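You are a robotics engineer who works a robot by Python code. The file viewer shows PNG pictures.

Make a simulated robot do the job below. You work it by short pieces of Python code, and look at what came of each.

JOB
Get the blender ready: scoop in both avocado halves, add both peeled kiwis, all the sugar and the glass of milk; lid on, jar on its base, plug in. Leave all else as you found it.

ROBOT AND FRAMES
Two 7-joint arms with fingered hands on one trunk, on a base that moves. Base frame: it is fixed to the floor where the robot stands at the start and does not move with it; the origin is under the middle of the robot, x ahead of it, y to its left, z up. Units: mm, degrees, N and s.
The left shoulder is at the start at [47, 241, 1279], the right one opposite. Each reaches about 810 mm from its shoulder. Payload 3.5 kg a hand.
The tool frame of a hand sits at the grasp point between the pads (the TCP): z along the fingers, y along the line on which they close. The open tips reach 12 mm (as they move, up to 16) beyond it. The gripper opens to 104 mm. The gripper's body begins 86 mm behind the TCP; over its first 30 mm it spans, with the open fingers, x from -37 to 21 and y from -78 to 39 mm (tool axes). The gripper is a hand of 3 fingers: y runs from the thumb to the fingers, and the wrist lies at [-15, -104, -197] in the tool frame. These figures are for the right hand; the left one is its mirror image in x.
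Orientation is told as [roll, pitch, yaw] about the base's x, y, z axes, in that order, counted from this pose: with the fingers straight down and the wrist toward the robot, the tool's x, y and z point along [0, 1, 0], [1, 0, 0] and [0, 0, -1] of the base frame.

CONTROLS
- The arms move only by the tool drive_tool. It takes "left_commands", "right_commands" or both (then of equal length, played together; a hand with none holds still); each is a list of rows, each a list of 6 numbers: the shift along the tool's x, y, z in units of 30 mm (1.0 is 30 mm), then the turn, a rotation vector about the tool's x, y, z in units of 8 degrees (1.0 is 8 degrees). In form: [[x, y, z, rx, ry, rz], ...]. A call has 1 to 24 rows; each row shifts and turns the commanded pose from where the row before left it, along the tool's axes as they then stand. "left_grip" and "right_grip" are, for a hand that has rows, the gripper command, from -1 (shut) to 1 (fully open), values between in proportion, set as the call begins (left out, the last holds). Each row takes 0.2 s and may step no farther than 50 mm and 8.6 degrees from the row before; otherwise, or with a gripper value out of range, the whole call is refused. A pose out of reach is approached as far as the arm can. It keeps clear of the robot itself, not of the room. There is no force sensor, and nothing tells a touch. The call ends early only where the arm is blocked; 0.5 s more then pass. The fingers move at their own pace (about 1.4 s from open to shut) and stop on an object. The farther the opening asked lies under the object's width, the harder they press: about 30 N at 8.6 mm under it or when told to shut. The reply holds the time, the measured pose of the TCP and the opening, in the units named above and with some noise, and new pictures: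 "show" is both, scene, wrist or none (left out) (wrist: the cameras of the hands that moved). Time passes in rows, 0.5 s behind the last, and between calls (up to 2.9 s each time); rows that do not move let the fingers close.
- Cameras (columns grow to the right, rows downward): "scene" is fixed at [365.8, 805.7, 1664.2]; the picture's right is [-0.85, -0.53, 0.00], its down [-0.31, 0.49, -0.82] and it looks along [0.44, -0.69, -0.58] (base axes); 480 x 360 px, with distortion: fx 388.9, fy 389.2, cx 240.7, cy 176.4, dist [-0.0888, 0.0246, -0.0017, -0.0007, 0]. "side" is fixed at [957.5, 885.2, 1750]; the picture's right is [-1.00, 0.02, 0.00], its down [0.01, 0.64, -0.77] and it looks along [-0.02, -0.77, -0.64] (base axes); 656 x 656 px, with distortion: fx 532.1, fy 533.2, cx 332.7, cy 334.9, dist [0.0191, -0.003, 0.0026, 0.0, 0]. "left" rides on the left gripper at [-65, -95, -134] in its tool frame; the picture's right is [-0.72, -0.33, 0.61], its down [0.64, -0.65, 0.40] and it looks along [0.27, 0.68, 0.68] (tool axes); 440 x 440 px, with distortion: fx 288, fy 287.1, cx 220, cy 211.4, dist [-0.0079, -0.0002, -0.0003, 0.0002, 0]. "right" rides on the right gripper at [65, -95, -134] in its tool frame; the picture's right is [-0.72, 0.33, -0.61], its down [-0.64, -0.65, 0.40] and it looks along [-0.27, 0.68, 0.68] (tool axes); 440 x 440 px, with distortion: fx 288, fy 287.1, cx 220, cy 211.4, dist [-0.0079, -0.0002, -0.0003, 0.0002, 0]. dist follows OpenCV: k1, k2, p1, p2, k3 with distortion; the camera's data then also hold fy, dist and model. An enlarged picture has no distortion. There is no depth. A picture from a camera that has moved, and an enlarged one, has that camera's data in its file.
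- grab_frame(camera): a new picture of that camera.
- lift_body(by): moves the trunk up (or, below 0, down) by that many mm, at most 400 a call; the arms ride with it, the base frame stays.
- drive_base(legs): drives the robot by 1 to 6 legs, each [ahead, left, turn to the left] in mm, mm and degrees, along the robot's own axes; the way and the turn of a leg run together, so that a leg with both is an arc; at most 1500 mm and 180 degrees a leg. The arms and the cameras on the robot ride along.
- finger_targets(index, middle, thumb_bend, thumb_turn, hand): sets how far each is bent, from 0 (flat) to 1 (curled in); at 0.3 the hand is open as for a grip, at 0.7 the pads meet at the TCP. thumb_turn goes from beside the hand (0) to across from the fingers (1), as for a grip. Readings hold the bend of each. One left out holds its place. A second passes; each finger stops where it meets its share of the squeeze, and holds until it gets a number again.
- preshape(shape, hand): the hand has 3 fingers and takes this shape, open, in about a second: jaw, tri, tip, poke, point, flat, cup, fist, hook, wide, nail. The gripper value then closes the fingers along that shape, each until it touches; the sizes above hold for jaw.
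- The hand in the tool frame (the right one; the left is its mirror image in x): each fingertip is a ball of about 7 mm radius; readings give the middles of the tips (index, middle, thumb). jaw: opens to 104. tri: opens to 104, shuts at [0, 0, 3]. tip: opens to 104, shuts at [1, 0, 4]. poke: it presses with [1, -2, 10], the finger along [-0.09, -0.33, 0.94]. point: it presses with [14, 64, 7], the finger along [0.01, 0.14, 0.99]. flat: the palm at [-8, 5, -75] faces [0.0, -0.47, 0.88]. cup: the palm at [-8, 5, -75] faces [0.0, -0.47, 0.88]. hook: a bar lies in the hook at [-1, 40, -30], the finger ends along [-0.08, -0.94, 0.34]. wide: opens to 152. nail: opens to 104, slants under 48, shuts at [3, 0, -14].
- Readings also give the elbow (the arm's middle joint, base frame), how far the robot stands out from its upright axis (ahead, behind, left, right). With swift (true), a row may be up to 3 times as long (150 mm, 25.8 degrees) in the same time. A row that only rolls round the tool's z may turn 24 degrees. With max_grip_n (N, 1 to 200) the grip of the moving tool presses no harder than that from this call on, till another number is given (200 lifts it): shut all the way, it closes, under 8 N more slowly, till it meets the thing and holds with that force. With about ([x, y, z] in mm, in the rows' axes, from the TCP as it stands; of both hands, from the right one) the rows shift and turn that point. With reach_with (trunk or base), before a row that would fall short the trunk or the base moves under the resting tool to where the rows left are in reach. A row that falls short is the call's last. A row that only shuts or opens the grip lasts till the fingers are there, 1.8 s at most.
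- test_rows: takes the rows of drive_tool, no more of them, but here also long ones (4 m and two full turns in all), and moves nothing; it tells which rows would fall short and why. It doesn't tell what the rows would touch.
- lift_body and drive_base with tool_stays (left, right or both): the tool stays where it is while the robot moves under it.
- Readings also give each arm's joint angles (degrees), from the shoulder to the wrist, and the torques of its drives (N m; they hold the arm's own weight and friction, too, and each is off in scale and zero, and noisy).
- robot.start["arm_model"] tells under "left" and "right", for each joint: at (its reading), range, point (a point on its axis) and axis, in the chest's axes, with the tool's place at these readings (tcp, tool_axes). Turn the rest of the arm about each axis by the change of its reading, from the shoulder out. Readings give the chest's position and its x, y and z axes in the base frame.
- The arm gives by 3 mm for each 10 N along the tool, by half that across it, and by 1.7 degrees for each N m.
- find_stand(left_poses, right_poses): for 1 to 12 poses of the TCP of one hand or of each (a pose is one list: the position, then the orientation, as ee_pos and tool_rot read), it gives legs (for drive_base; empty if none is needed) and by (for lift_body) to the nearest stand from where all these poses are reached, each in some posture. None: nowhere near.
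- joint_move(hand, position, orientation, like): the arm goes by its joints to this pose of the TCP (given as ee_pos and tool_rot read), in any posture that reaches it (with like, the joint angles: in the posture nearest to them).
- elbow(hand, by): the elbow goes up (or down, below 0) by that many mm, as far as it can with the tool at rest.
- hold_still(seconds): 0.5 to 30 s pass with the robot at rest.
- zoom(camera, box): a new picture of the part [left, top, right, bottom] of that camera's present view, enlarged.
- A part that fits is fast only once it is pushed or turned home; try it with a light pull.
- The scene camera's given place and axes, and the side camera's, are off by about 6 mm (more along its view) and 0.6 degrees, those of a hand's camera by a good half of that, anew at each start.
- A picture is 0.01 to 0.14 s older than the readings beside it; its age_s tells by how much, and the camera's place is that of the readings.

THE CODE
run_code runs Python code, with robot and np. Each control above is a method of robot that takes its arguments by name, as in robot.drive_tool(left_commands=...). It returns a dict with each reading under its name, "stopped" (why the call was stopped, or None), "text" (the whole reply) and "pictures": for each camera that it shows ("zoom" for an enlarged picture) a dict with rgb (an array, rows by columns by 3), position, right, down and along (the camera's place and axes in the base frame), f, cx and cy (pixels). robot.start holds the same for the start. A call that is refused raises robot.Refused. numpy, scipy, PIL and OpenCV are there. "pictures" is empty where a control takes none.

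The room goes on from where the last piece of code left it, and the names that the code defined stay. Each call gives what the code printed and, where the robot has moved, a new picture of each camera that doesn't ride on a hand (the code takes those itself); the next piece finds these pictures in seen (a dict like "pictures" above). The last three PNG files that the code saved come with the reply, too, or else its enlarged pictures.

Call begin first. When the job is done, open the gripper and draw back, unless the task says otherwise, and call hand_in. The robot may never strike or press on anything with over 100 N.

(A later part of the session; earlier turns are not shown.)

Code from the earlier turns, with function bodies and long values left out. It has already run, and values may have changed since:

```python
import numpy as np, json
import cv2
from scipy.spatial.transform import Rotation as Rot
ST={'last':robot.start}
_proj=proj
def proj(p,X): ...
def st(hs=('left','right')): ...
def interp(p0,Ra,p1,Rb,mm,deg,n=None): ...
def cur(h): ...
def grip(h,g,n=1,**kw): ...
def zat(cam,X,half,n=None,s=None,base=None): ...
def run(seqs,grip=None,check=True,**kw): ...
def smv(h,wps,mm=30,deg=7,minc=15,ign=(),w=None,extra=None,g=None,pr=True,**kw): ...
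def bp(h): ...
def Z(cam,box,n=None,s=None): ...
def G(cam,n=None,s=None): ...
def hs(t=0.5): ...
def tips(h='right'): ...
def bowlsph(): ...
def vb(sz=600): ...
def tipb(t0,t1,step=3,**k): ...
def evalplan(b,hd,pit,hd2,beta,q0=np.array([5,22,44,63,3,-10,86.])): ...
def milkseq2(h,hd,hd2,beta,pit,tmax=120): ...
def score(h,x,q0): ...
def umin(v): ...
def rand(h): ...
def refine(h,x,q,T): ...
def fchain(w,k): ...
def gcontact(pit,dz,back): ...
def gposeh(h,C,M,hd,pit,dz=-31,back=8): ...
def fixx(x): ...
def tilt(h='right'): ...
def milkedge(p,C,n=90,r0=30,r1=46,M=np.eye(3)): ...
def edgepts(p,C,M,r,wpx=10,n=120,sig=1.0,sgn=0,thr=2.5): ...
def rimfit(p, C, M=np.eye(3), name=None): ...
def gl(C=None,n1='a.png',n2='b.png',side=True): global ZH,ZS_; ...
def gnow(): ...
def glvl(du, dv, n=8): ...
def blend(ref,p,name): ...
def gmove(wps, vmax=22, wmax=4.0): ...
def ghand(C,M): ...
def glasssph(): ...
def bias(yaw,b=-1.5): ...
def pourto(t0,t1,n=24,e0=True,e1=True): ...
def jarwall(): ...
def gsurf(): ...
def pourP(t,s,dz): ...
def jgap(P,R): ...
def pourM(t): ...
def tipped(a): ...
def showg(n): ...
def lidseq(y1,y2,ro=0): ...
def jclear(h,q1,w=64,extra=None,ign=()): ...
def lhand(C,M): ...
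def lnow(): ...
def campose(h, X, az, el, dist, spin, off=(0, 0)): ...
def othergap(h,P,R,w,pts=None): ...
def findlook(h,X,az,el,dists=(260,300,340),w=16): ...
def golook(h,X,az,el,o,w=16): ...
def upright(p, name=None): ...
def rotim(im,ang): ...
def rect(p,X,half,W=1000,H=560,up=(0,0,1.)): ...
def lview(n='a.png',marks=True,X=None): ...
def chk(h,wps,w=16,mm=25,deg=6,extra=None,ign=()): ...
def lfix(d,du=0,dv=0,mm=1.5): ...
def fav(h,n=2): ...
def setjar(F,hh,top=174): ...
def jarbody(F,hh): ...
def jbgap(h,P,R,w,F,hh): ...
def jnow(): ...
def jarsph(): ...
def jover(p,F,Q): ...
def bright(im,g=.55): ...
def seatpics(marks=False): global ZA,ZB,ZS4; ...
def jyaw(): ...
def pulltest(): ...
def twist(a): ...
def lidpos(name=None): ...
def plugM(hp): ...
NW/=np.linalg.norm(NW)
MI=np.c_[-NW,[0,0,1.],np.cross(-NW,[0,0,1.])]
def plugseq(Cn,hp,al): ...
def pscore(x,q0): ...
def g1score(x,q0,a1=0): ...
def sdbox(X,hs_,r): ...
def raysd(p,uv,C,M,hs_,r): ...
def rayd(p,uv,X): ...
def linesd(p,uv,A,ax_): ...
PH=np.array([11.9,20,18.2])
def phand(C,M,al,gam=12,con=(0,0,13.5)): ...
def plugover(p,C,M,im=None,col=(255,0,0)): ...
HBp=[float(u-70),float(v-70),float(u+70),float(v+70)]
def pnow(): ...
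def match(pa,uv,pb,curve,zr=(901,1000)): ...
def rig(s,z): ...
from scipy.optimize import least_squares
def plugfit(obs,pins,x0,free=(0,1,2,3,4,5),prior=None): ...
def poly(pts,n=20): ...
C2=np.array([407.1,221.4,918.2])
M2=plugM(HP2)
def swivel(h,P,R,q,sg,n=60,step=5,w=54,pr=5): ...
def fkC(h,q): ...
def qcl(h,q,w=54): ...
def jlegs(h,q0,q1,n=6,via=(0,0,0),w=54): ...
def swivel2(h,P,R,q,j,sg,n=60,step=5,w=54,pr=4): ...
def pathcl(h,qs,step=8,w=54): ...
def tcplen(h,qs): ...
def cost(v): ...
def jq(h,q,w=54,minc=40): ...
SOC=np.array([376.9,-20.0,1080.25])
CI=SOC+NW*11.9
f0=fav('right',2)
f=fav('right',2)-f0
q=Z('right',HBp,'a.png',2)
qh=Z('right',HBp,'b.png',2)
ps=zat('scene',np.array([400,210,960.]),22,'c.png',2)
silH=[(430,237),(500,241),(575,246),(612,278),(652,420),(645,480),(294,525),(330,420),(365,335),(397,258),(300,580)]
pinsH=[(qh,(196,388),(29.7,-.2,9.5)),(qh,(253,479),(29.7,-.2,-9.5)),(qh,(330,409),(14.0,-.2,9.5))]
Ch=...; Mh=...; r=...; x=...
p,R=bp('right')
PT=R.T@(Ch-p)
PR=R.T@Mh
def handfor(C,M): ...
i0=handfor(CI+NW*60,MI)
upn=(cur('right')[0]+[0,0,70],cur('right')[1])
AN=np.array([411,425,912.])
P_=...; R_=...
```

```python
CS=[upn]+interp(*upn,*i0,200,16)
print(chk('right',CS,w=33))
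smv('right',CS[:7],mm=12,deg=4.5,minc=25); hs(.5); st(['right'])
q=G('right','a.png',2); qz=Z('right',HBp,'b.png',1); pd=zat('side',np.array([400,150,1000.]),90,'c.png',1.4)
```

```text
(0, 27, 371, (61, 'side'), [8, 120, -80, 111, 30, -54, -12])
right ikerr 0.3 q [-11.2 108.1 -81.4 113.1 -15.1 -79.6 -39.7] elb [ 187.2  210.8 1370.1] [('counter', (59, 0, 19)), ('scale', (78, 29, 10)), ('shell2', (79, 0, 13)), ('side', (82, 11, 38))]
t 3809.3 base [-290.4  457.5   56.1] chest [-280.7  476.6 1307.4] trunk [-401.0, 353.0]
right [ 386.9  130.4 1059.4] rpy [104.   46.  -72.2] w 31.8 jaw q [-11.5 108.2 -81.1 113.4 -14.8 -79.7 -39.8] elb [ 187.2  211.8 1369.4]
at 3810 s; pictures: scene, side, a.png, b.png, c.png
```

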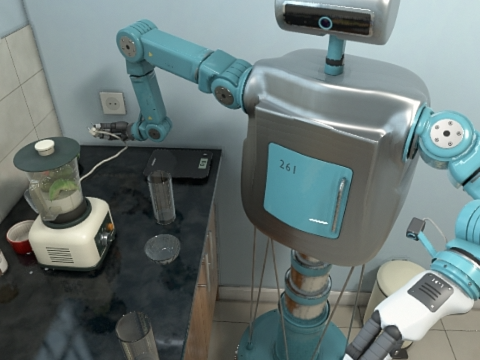

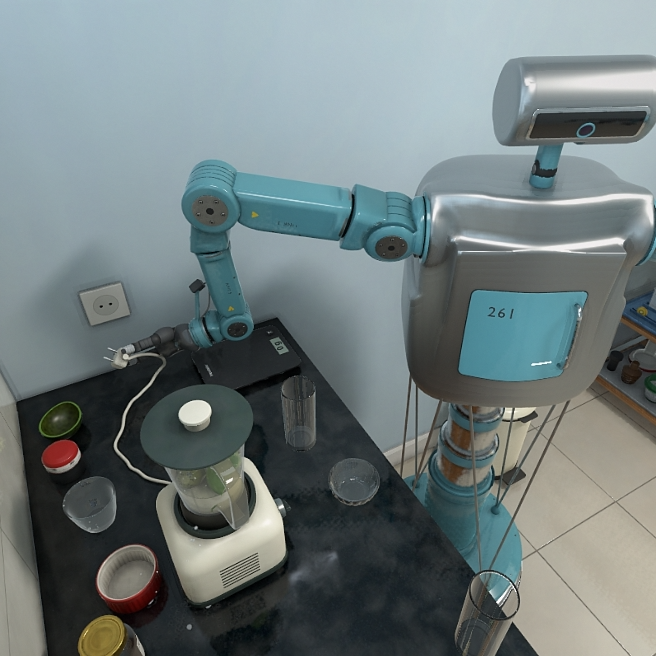

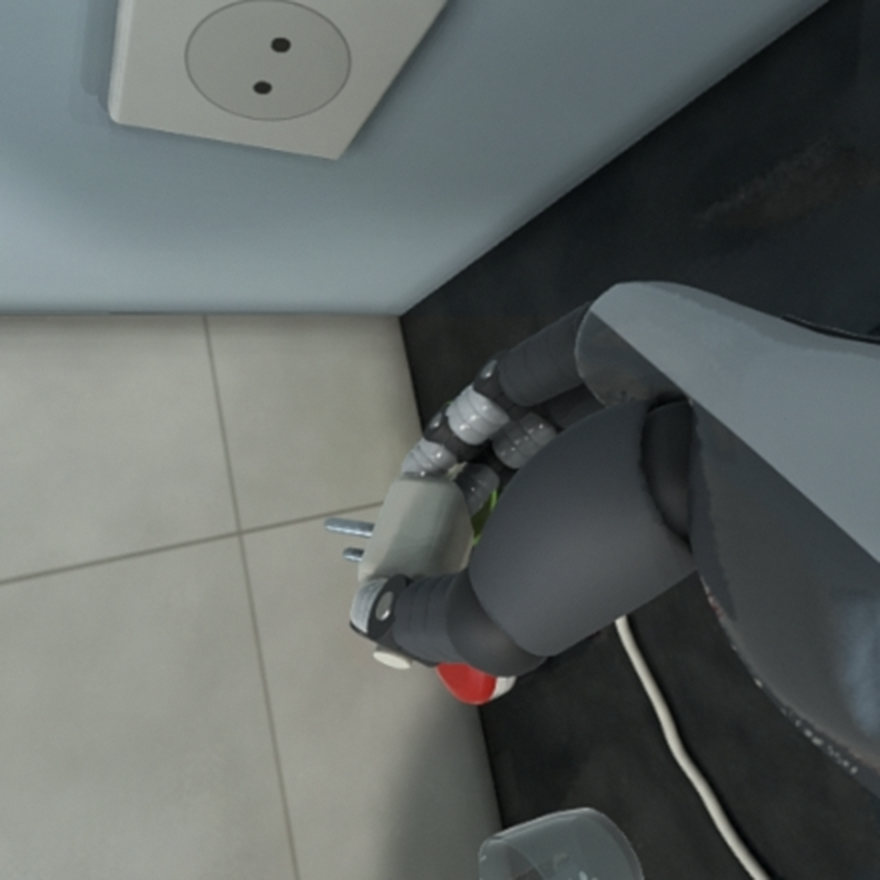

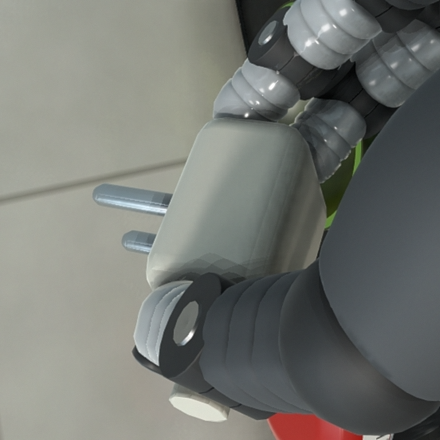

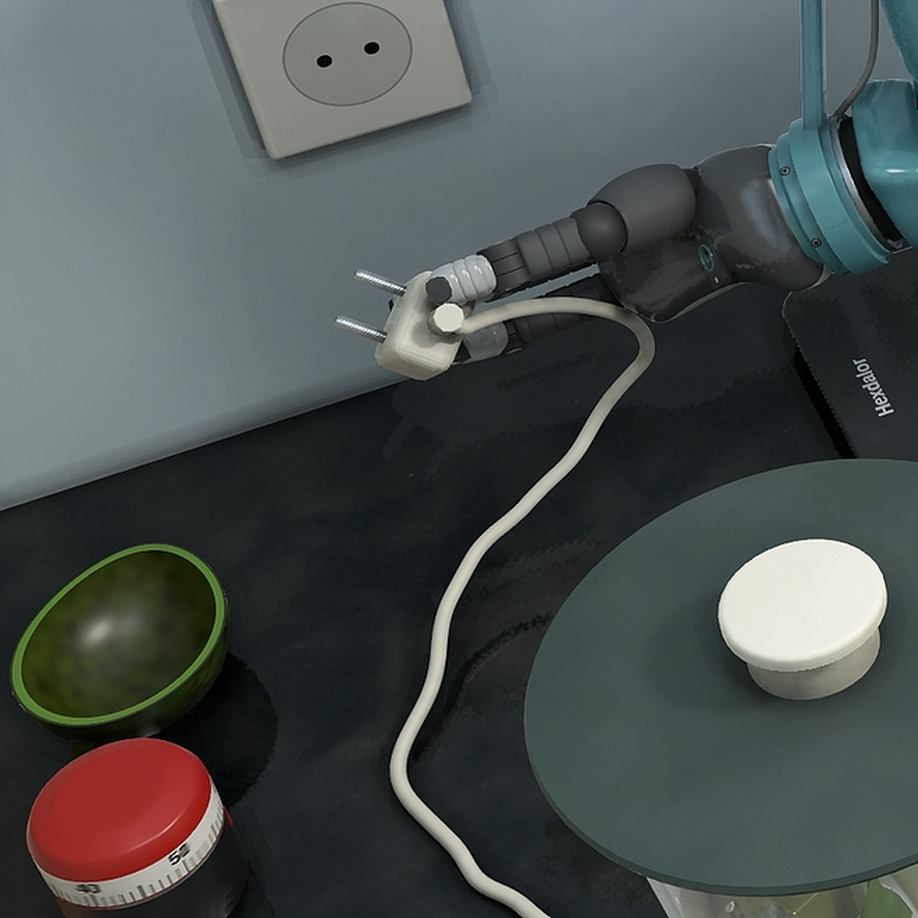

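```python
smv('right',CS[7:],mm=12,deg=4.5,minc=25); hs(.8); st(['right']); print(pnow()[0].round(1))
q=G('right','a.png',2); qh=Z('right',HBp,'b.png',2); pd=zat('side',np.array([380,20,1080.]),40,'c.png',1.4)
```

```text
right ikerr 0.3 q [  8.3 120.  -79.8 110.9  30.3 -53.9 -11.5] elb [ 155.3  200.5 1432.4] [('side', (60, 19, 9)), ('scale', (75, 3, 10)), ('counter', (97, 5, 10)), ('glassB', (107, 8, 38))]
t 3818.0 base [-290.4  457.5   56.1] chest [-280.7  476.6 1307.4] trunk [-401.0, 353.0]
right [ 371.    53.1 1077.4] rpy [-118.2   81.8    7.9] w 31.8 jaw q [  7.8 119.8 -79.4 110.9  30.6 -54.1 -11.4] elb [ 155.4  199.5 1432.8]
[ 380.8   52.  1079.3]
at 3819 s; pictures: scene, side, a.png, b.png, c.png
```

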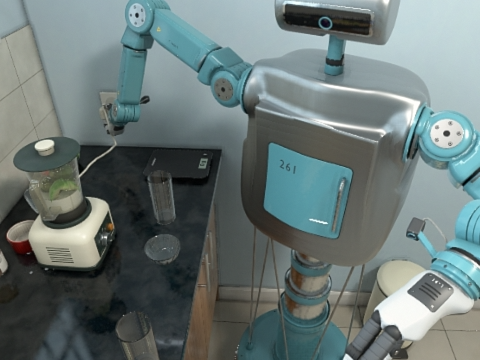

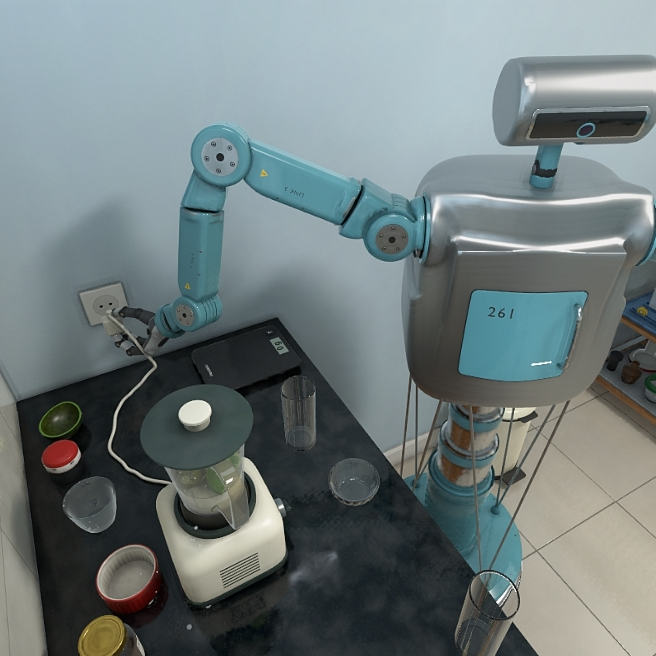

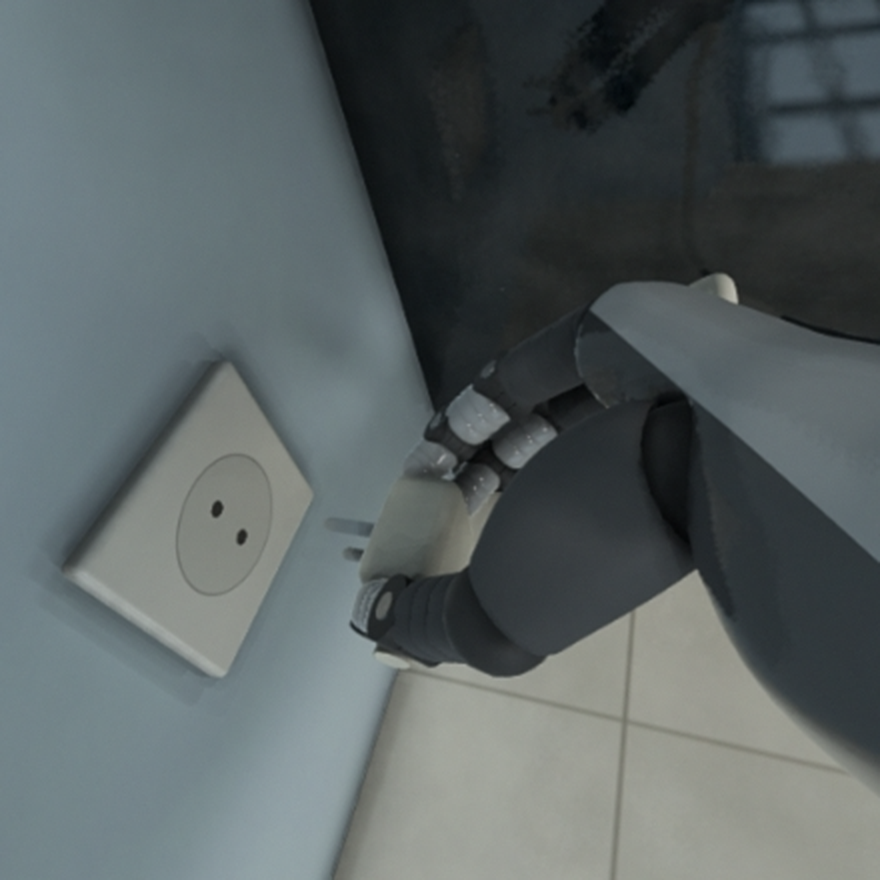

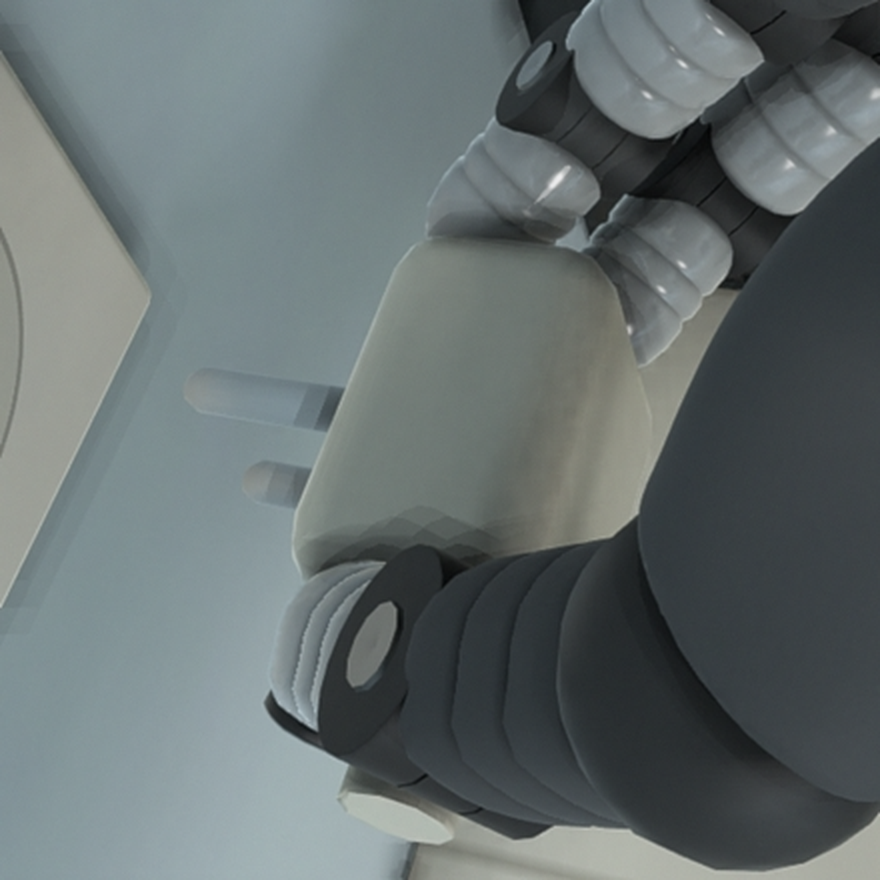

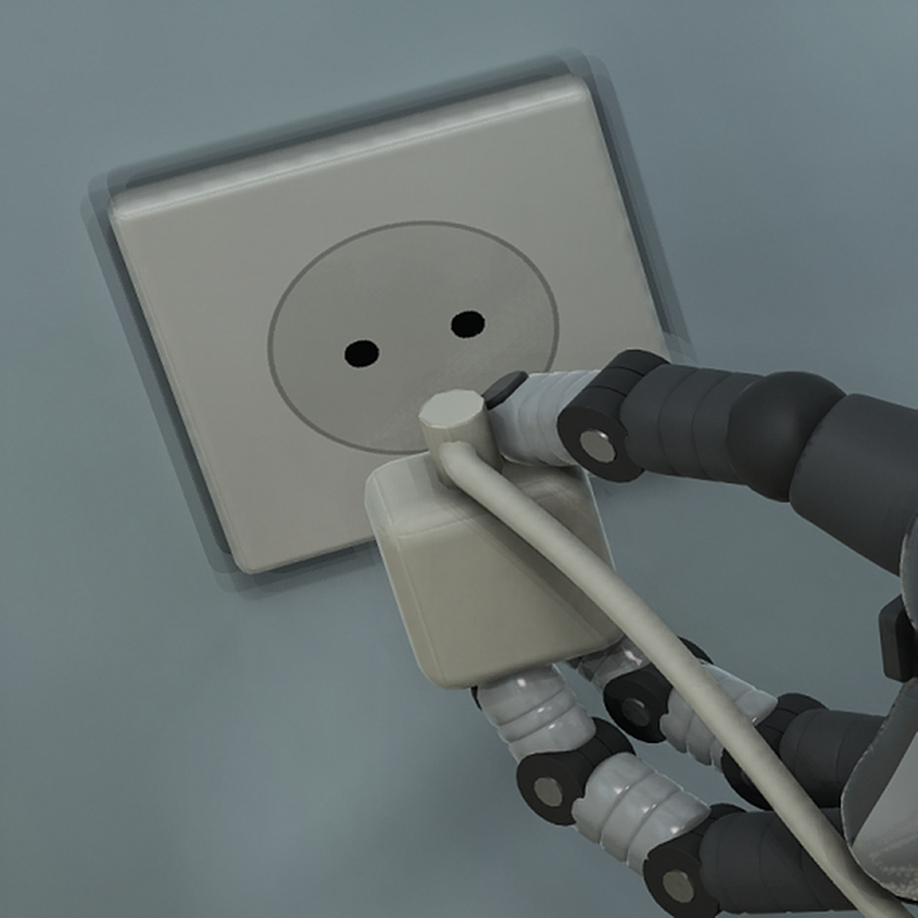

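```python
H1=SOC-MI[:,2]*9.5; H2=SOC+MI[:,2]*9.5   # H1 far (+u), H2 near
print(np.round(rayd(pd,(361.5,353.5),H1),2),np.round(rayd(pd,(467.5,324),H2),2))
print(np.round(rayd(q,(241.5,537),H1),2),np.round(rayd(q,(217,509),H2),2))
def pfit(obs,pins,C0,M0,wt=(.15,.1)):
    def un(y): return C0+M0@y[:3],M0@Rot.from_rotvec(np.radians(y[3:])).as_matrix()
    def res(y):
        C,M=un(y); r=[]
        for p,uv in obs: r+=raysd(p,uv,C,M,PH,6.4)
        for p,uv,X in pins: r+=rayd(p,uv,C+M@np.array(X,float))
        return np.r_[r,y[:3]*wt[0],y[3:]*wt[1]]
    o=least_squares(res,np.zeros(6)+1e-2,diff_step=None); return un(o.x),o.x,o.fun[:-6]
def relS(C,M): return ((C-CI)@MI).round(1), np.degrees(Rot.from_matrix(MI.T@M).as_rotvec()).round(1)
silH=[(430,238),(500,241),(575,248),(612,278),(652,420),(645,480),(294,525),(330,420),(365,335),(397,260),(300,580)]
pinsH=[(qh,(196,388),(29.7,-.2,9.5)),(qh,(253,479),(29.7,-.2,-9.5))]
silS=[(365,490),(372,470),(385,572),(415,668),(445,688),(500,678),(622,635),(610,556),(592,482),(400,459)]
C0_,M0_=pnow()
for ob,pi in [([(qh,silH)],pinsH),([(pd,silS)],[]),([(qh,silH),(pd,silS)],pinsH)]:
    (Ch,Mh),x,r=pfit(ob,pi,C0_,M0_); print(relS(Ch,Mh),x.round(1),r.round(1))
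print(np.round(rayd(pd,(451,409),Ch+Mh@[0,37,0]),1))
cv2.imwrite('a.png',plugover(pd,Ch,Mh)[...,::-1])
```

```text
[0.4 0.5] [0.5 0.5]
[0.4 0.7] [0.3 0.6]
(array([-60.2,  -1. ,   0.6]), array([ 0.2, -0.2, -0.1])) [ 0.   0.  -0.1  0.1 -0.1 -0.1] [-0.2 -0.3  0.1  0.2 -0.1  0.2 -0.2  0.3  0.2  0.2 -0.1 -0.1  0.   0.   0.1]
(array([-59.9,  -1. ,  -0.3]), array([ 1.9, -1.4, -0. ])) [ 0.3  0.1 -0.9  1.8 -1.2 -0.1] [-0.2  0.3 -0.  -0.1 -0.1  0.1 -0.  -0.3  0.1 -0.1]
(array([-59.7,  -1.2,  -0.2]), array([ 1.6, -0.3, -0.4])) [ 0.5 -0.2 -0.9  1.5 -0.1 -0.4] [ 0.  -0.1  0.3  0.3  0.3  0.3 -0.4  0.2  0.2  0.3  0.  -0.2  0.4 -0.1  0.1 -0.3 -0.1 -0.1 -0.4  0.   0.1  0.  -0.2 -0.1  0.2]
[-0.5 -3.8]
at 3822 s; pictures: a.png
```

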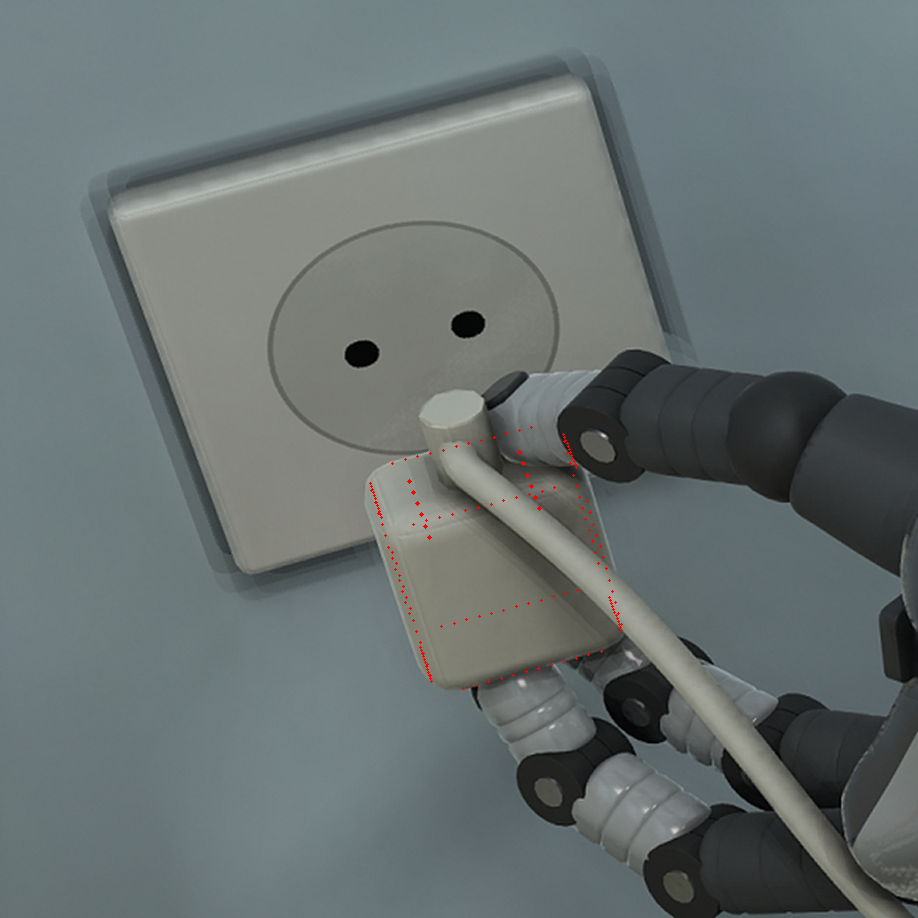

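```python
p,R=bp('right'); PT=R.T@(Ch-p); PR=R.T@Mh
OFF=np.zeros(3); DR=np.zeros(3)
def ins(d):
    M=MI@Rot.from_rotvec(np.radians(DR)).as_matrix(); return handfor(CI+NW*d+MI@OFF,M)
run({'right':[ins(d) for d in (55,48,41,35,30,26,23,23,23)]}); hs(.8); print(relS(*pnow()))
fI=fav('right',3)
qh=Z('right',HBp,'a.png',2)
tipm=Ch*0+pnow()[0]+pnow()[1]@[32,0,0]
qt=zat('right',tipm,37,'b.png',2); pd=zat('side',np.array([380,0,1080.]),30,'c.png',1.4)
```

```text
(array([-22.6,  -0.5,   0.7]), array([-0. , -0.2, -0.2]))
at 3830 s; pictures: scene, side, a.png, b.png, c.png
```

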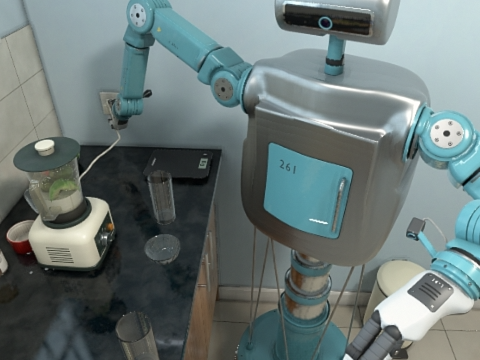

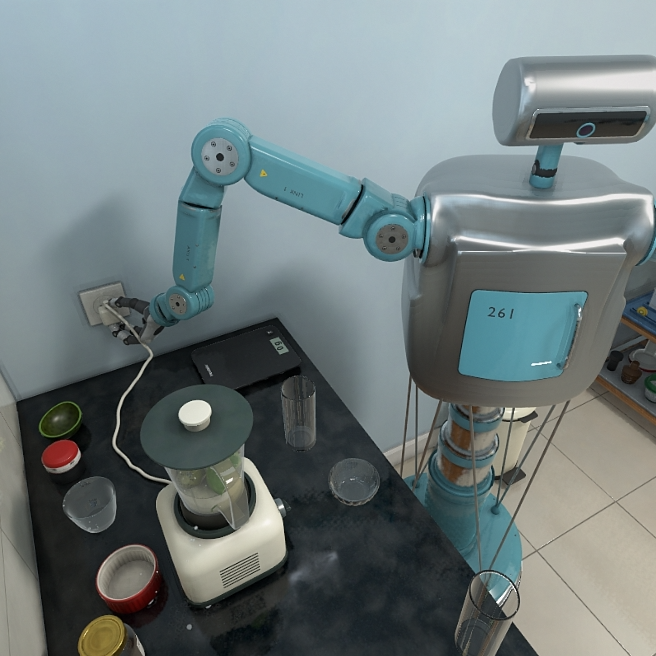

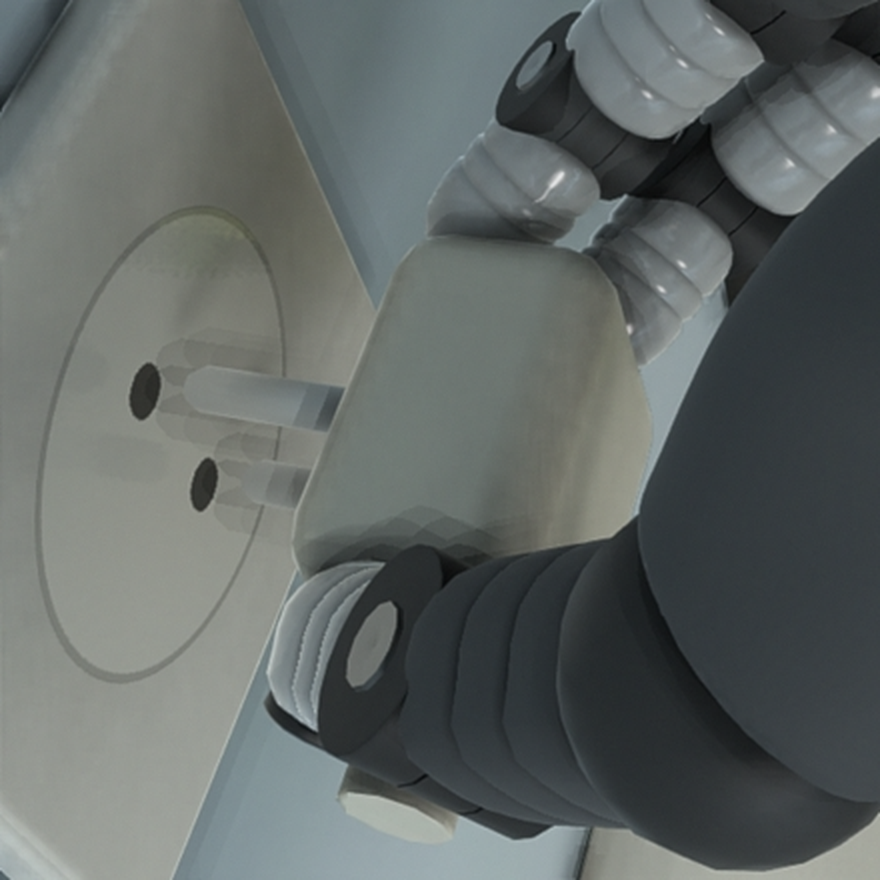

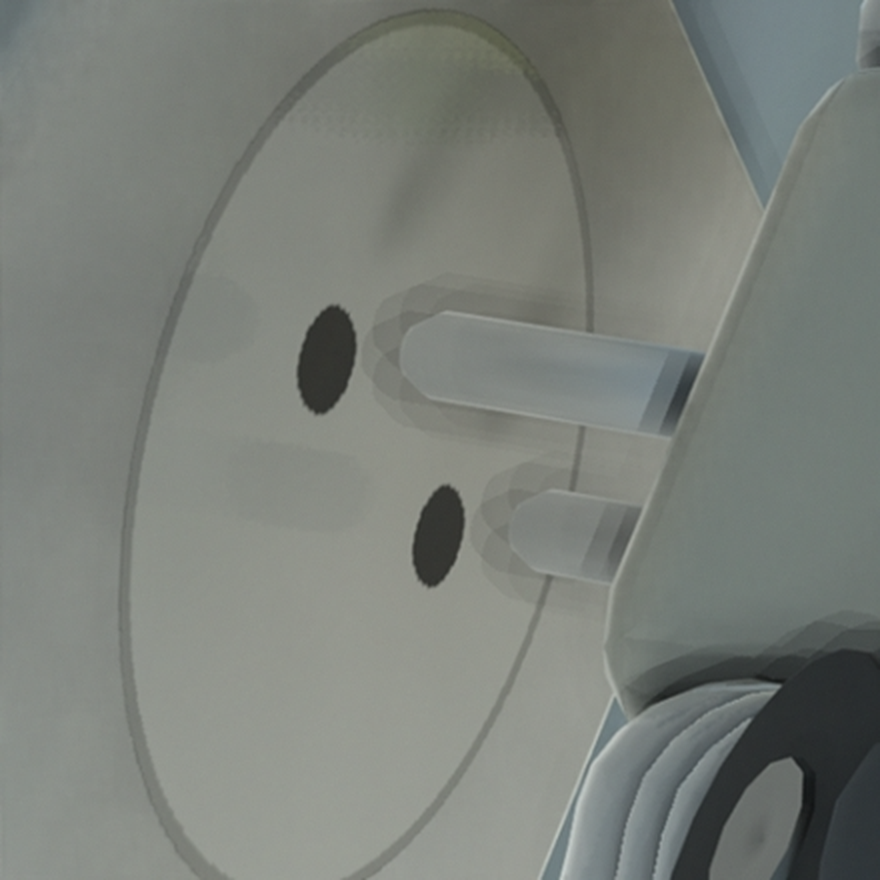

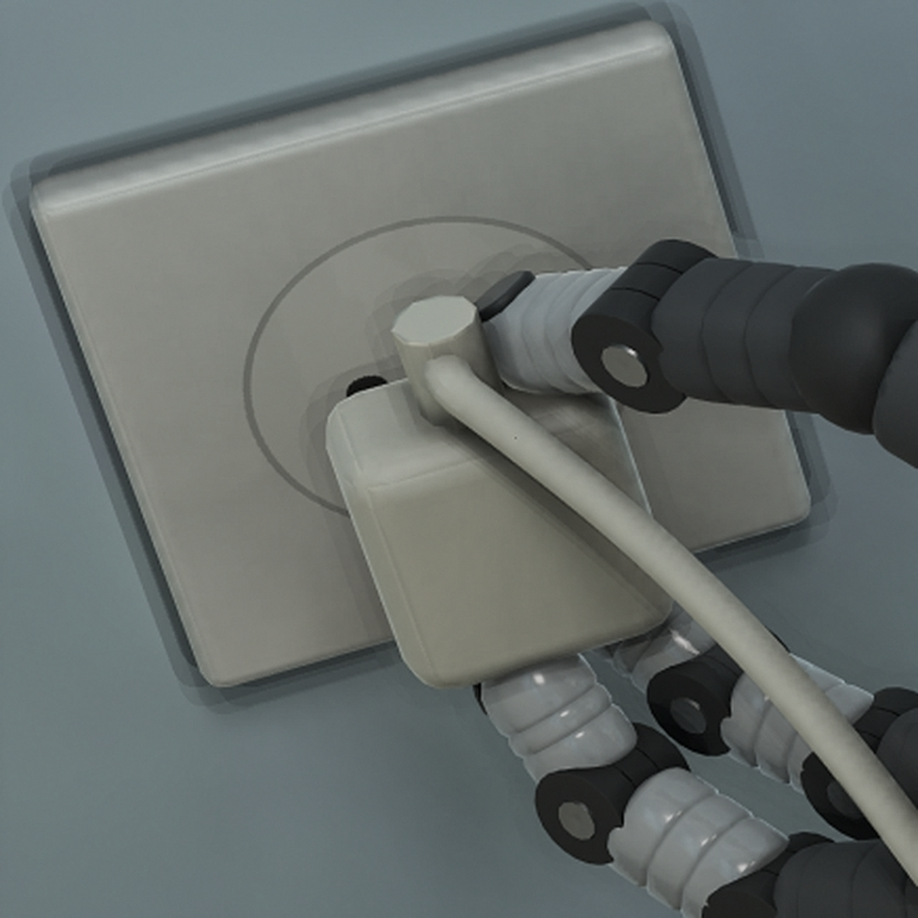

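```python
OFF=np.array([0,.7,-.7])
run({'right':[ins(d) for d in (23,22,21,20,20,20)]}); f=fav('right',2)-fI; print(relS(*pnow()),(f@MI).round(1))
BX=[c for c in (lambda u,v:(u-37,v-37,u+37,v+37))(*_proj(G('right',s=1),pnow()[0]+pnow()[1]@[28,0,0]))]
qt=Z('right',BX,'a.png',2)
```

```text
(array([-21.2,  -0.1,   0.4]), array([-0. , -0.2, -0.2])) [-0.   0.1 -0.2]
at 3836 s; pictures: scene, side, a.png
```

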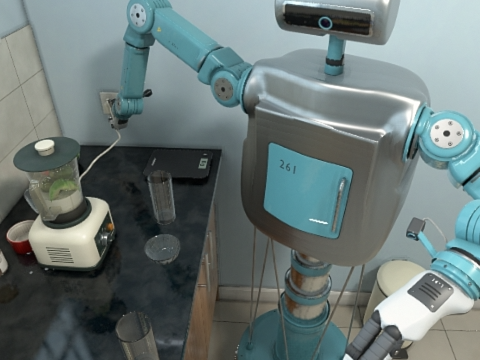

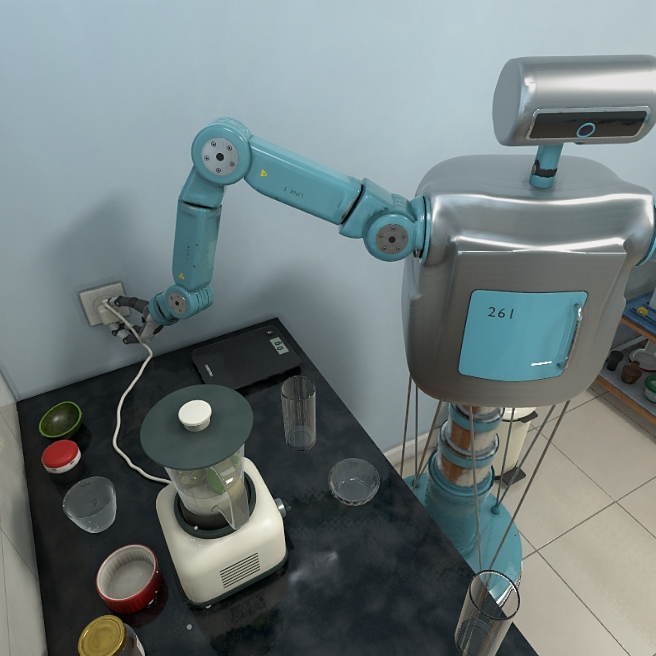

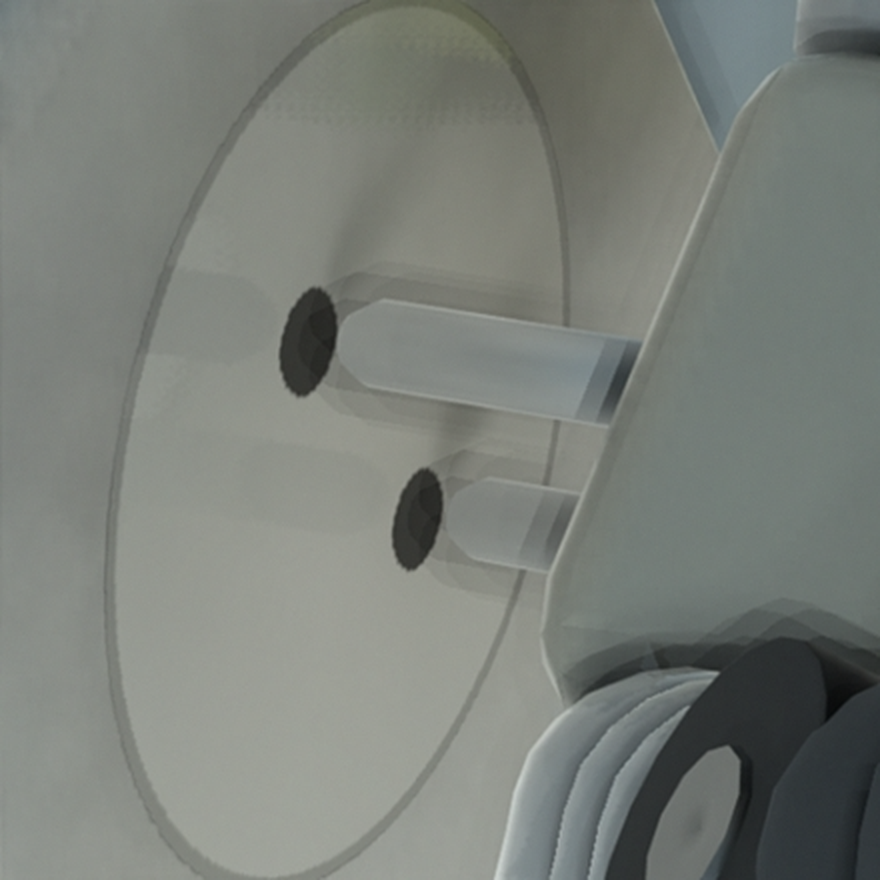

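```python
OFF=np.array([0,.9,-.8])
for d in (18,16,14):
    run({'right':[ins(d)]*2}); f=fav('right',1)-fI; print(d,relS(*pnow()),(f@MI).round(1),ST['last']['right_gripper_width'])
    if d==16: qt=Z('right',BX,'a.png',2)
    if abs(f@MI[:,0])>6: break
qt=Z('right',BX,'b.png',2)
```

```text
18 (array([-18.8,   0. ,  -0.1]), array([-0. , -0.2, -0.2])) [ 1.9 -1.7 -1.7] 31.7
16 (array([-16.1,  -0.4,   0.3]), array([-0. , -0.1, -0.2])) [ 1.4 -0.9 -1.2] 31.7
14 (array([-13.2,  -0. ,  -0.4]), array([-0. , -0.2, -0.2])) [ 0.7 -0.1 -0.5] 31.7
at 3843 s; pictures: scene, side, a.png, b.png
```

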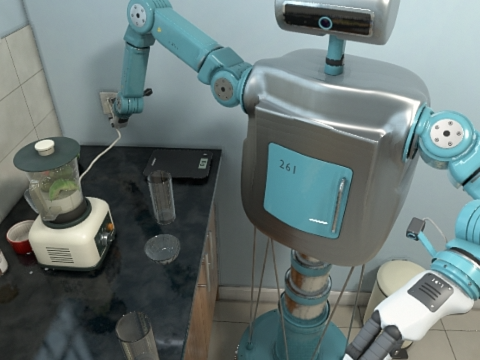

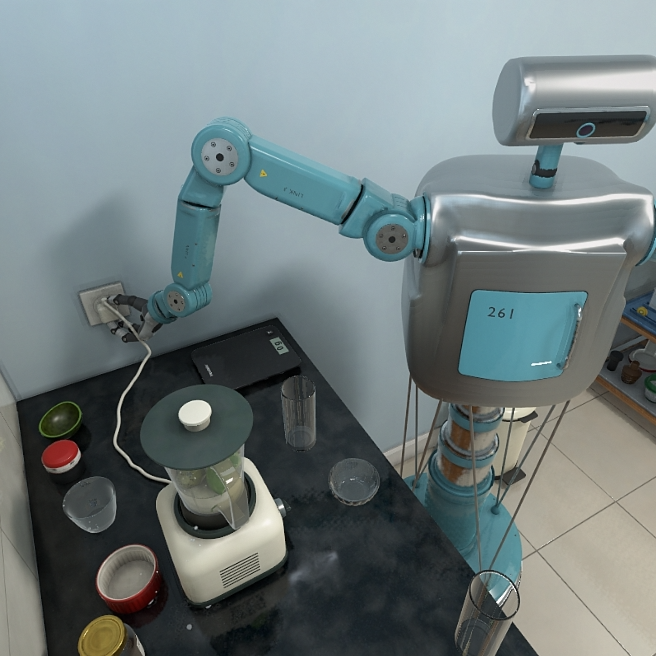

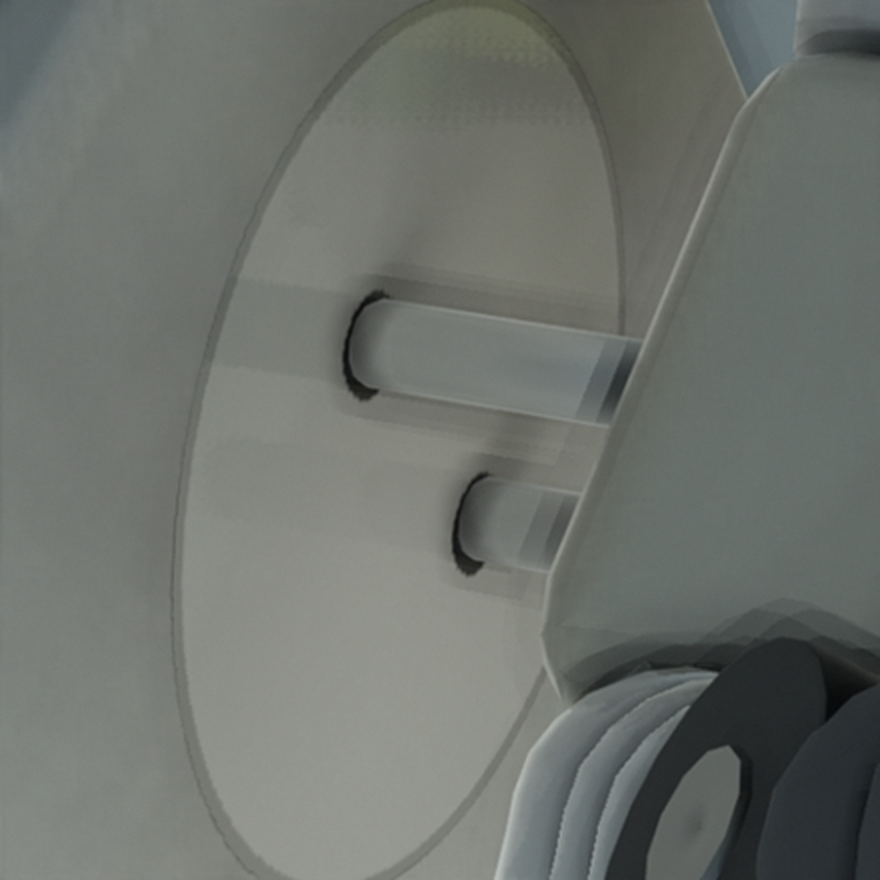

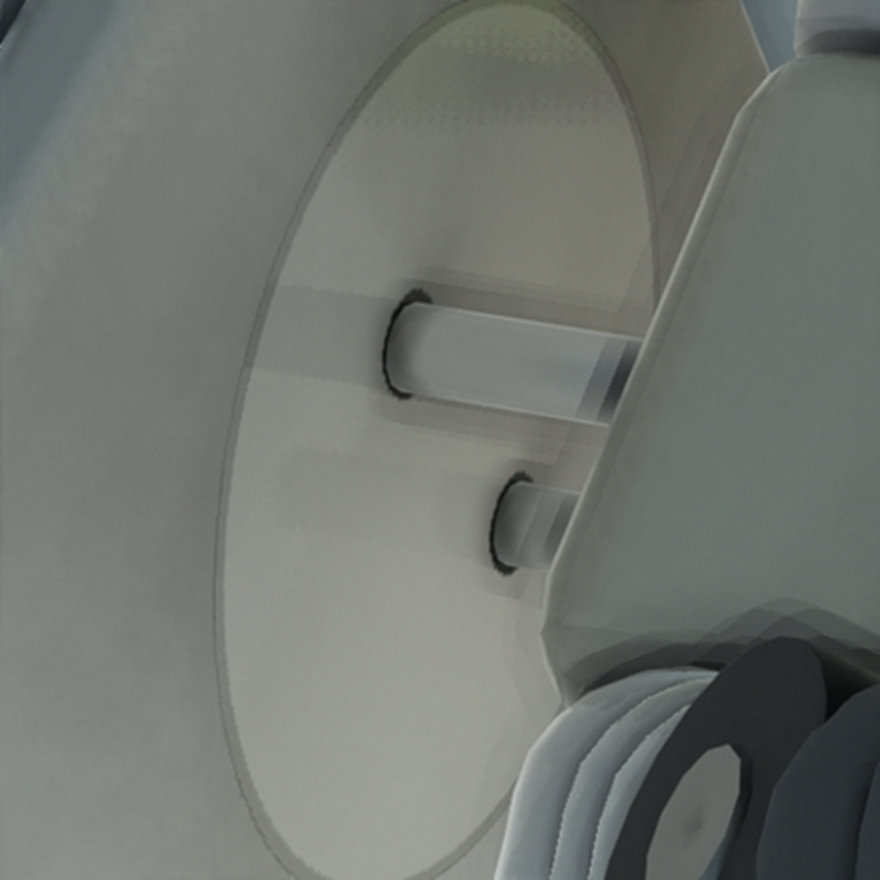

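```python
for d in (12,10,8,6,4,2,0,-2):
    run({'right':[ins(d)]*2}); f=fav('right',1)-fI; print(d,relS(*pnow()),(f@MI).round(1),ST['last']['right_gripper_width'])
    if d==6: qt=Z('right',HBp,'a.png',2)
    if abs(f@MI[:,0])>10: break
qt=Z('right',HBp,'b.png',2); pd=zat('side',np.array([380,-10,1080.]),30,'c.png',1.4)
```

```text
12 (array([-13.6,   0.7,  -0.7]), array([-0. , -0.2, -0.3])) [ 2.8  1.4 -0.4] 31.7
  dev right [ 0.7  3.  -1.2] 0.4
10 (array([-13. ,  -0.2,  -0.6]), array([ 0. , -0. , -0.2])) [ 5.6 -0.7 -2.1] 31.7
  dev right [-0.1  3.  -1.5] 0.2
8 (array([-10.9,  -0.2,  -0.4]), array([ 0. ,  0.1, -0.2])) [ 5.4  0.1 -0.8] 31.7
  dev right [ 0.3  4.6 -1.1] 0.3
6 (array([-10.7,   0.3,   0.1]), array([ 0. ,  0.3, -0.2])) [ 8.4 -1.3 -2.9] 31.7
  dev right [-0.6  3.  -1. ] 0.4
4 (array([-7.5, -0.3,  0.4]), array([-0. ,  0.3, -0.2])) [ 5.7 -0.  -1.4] 31.7
  dev right [-0.5  3.8 -0.6] 0.2
2 (array([-6.1,  0.4,  0.3]), array([ 0. ,  0. , -0.2])) [ 6.9 -1.1 -1.9] 31.7
  dev right [-0.4  3.9 -2.1] 0.2
0 (array([-4.2, -0.6,  0.6]), array([ 0. ,  0.1, -0.2])) [ 8.5 -1.  -1.4] 31.7
  dev right [ 0.4  5.1 -1.5] 0.4
-2 (array([-3.8, -0.6, -0.3]), array([ 0. ,  0.3, -0.3])) [10.7 -1.6 -1.8] 31.7
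at 3856 s; pictures: scene, side, a.png, b.png, c.png
```

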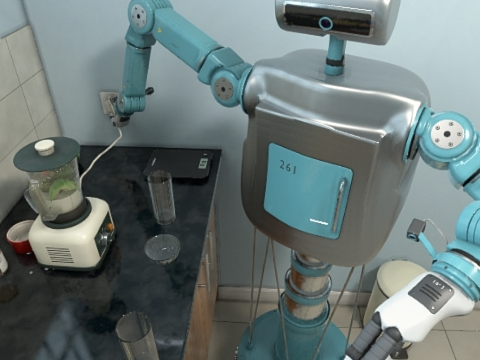

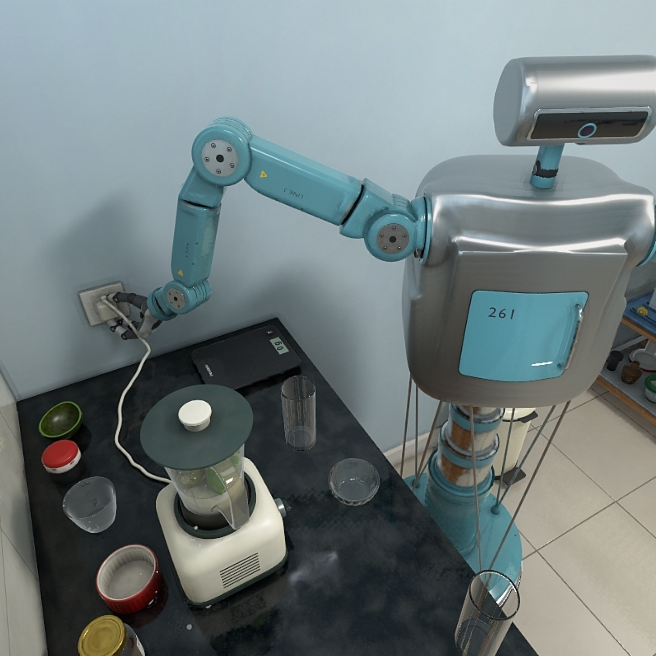

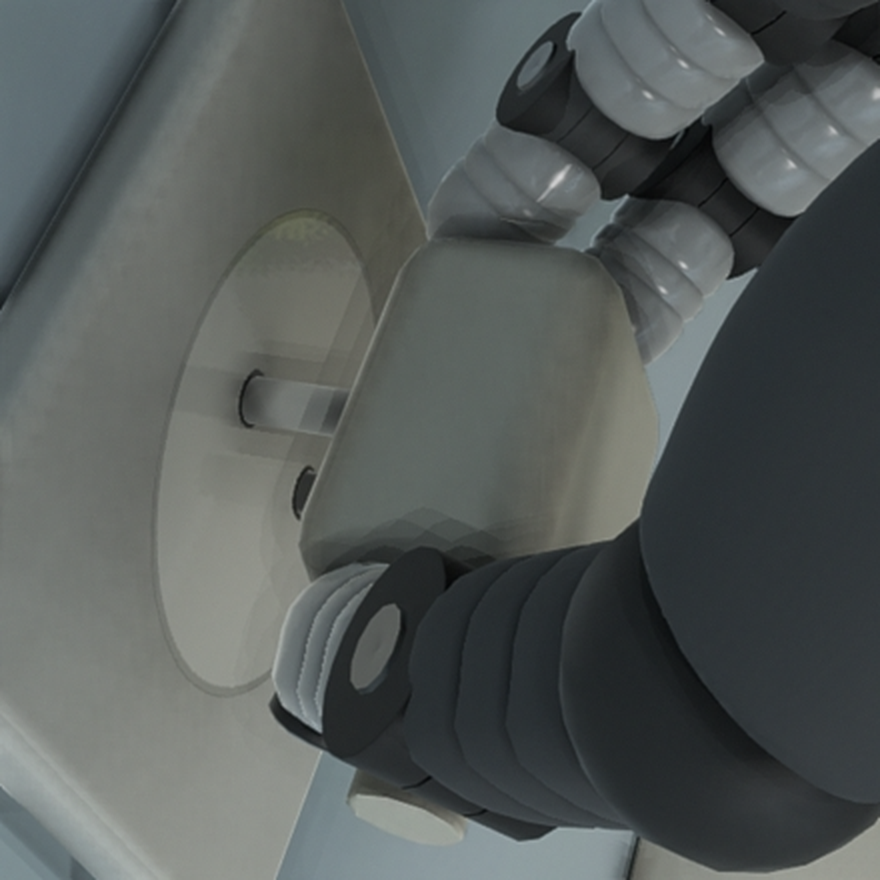

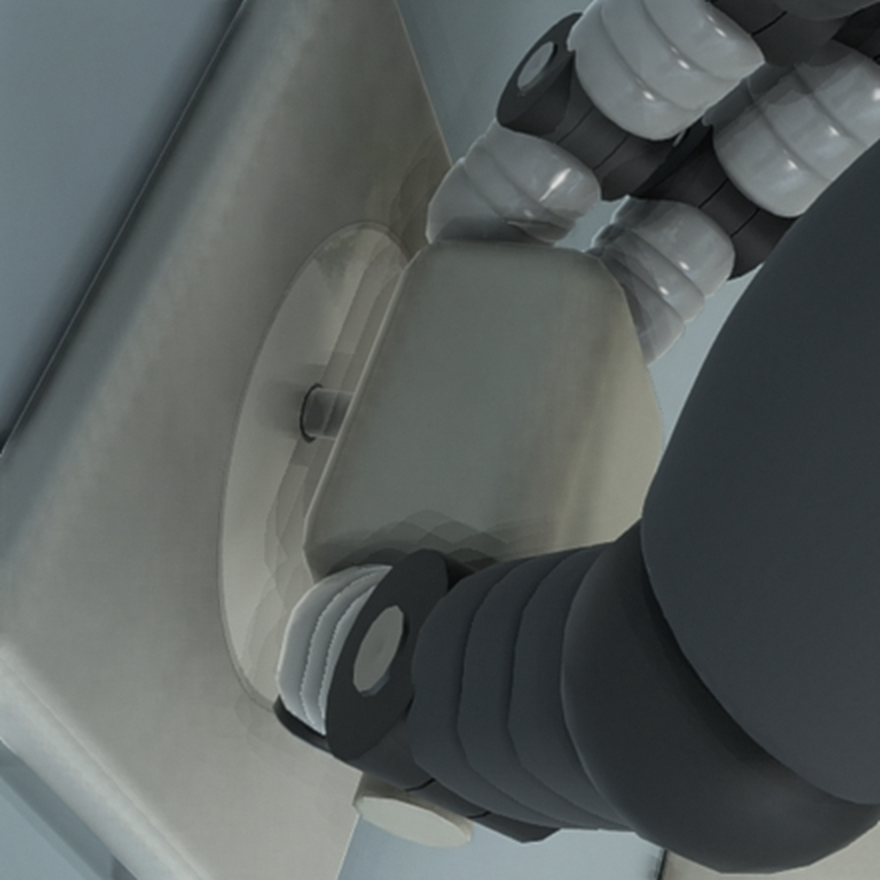

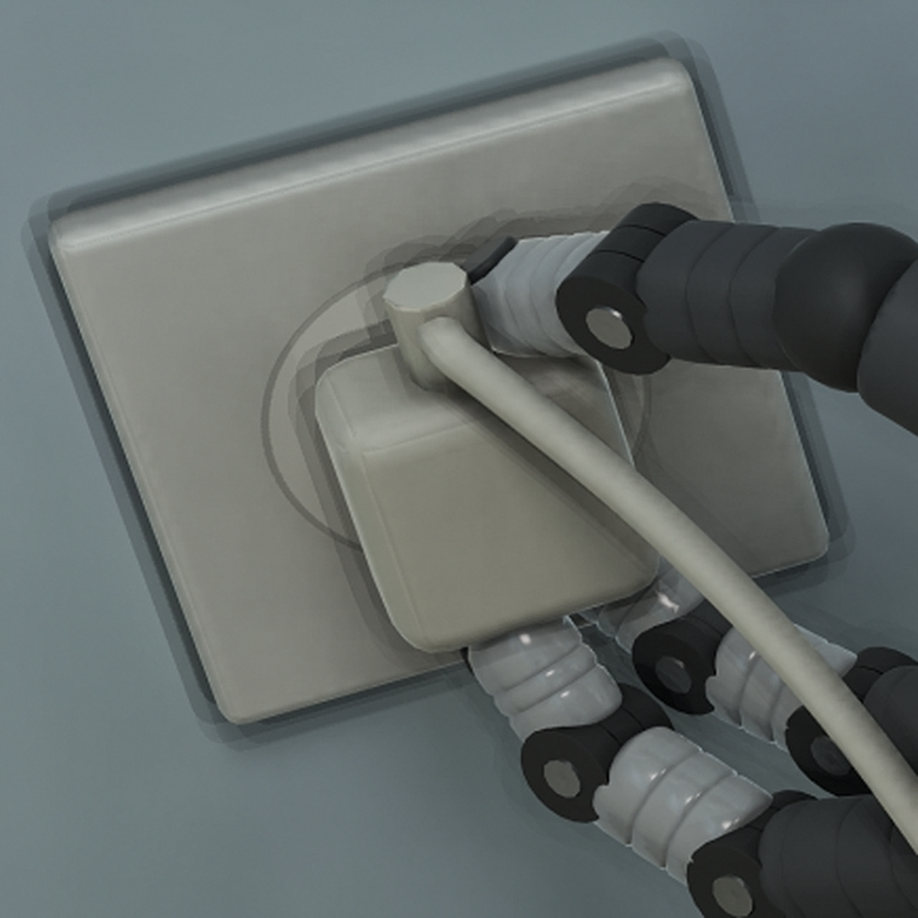

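```python
for d in (-4,-6,-8,-10,-12):
    run({'right':[ins(d)]*2}); f=fav('right',1)-fI; print(d,relS(*pnow()),(f@MI).round(1),ST['last']['right_gripper_width'],((tips('right')-CI)@MI).round(1).tolist())
    if abs(f@MI[:,0])>17: break
qt=Z('right',HBp,'b.png',2); pd=zat('side',np.array([380,-10,1080.]),30,'c.png',1.4)
```

```text
dev right [-1.3  7.3 -0.9] 0.4
-4 (array([-3.2,  0.9,  0.8]), array([ 0.1,  0.3, -0.3])) [12.7 -1.8 -2.6] 31.7 [[2.3, -22.2, 11.6], [-9.7, -24.1, -2.2], [-1.5, 25.8, 12.5]]
  dev right [-0.6  8.5 -2.4] 0.5
-6 (array([-2.8, -0.6,  0.8]), array([ 0.1,  0.4, -0.3])) [14.8 -2.1 -2.6] 31.8 [[2.7, -23.7, 11.6], [-9.3, -25.6, -2.1], [-1.1, 24.3, 12.6]]
  dev right [-0.  10.4 -1.3] 0.6
-8 (array([-2.2, -0.7,  0.6]), array([ 0.1,  0.5, -0.4])) [17.6 -1.1 -2.6] 32.0 [[3.3, -23.8, 11.4], [-8.8, -25.7, -2.4], [-1.4, 24.0, 12.0]]
at 3862 s; pictures: scene, side, b.png, c.png
```

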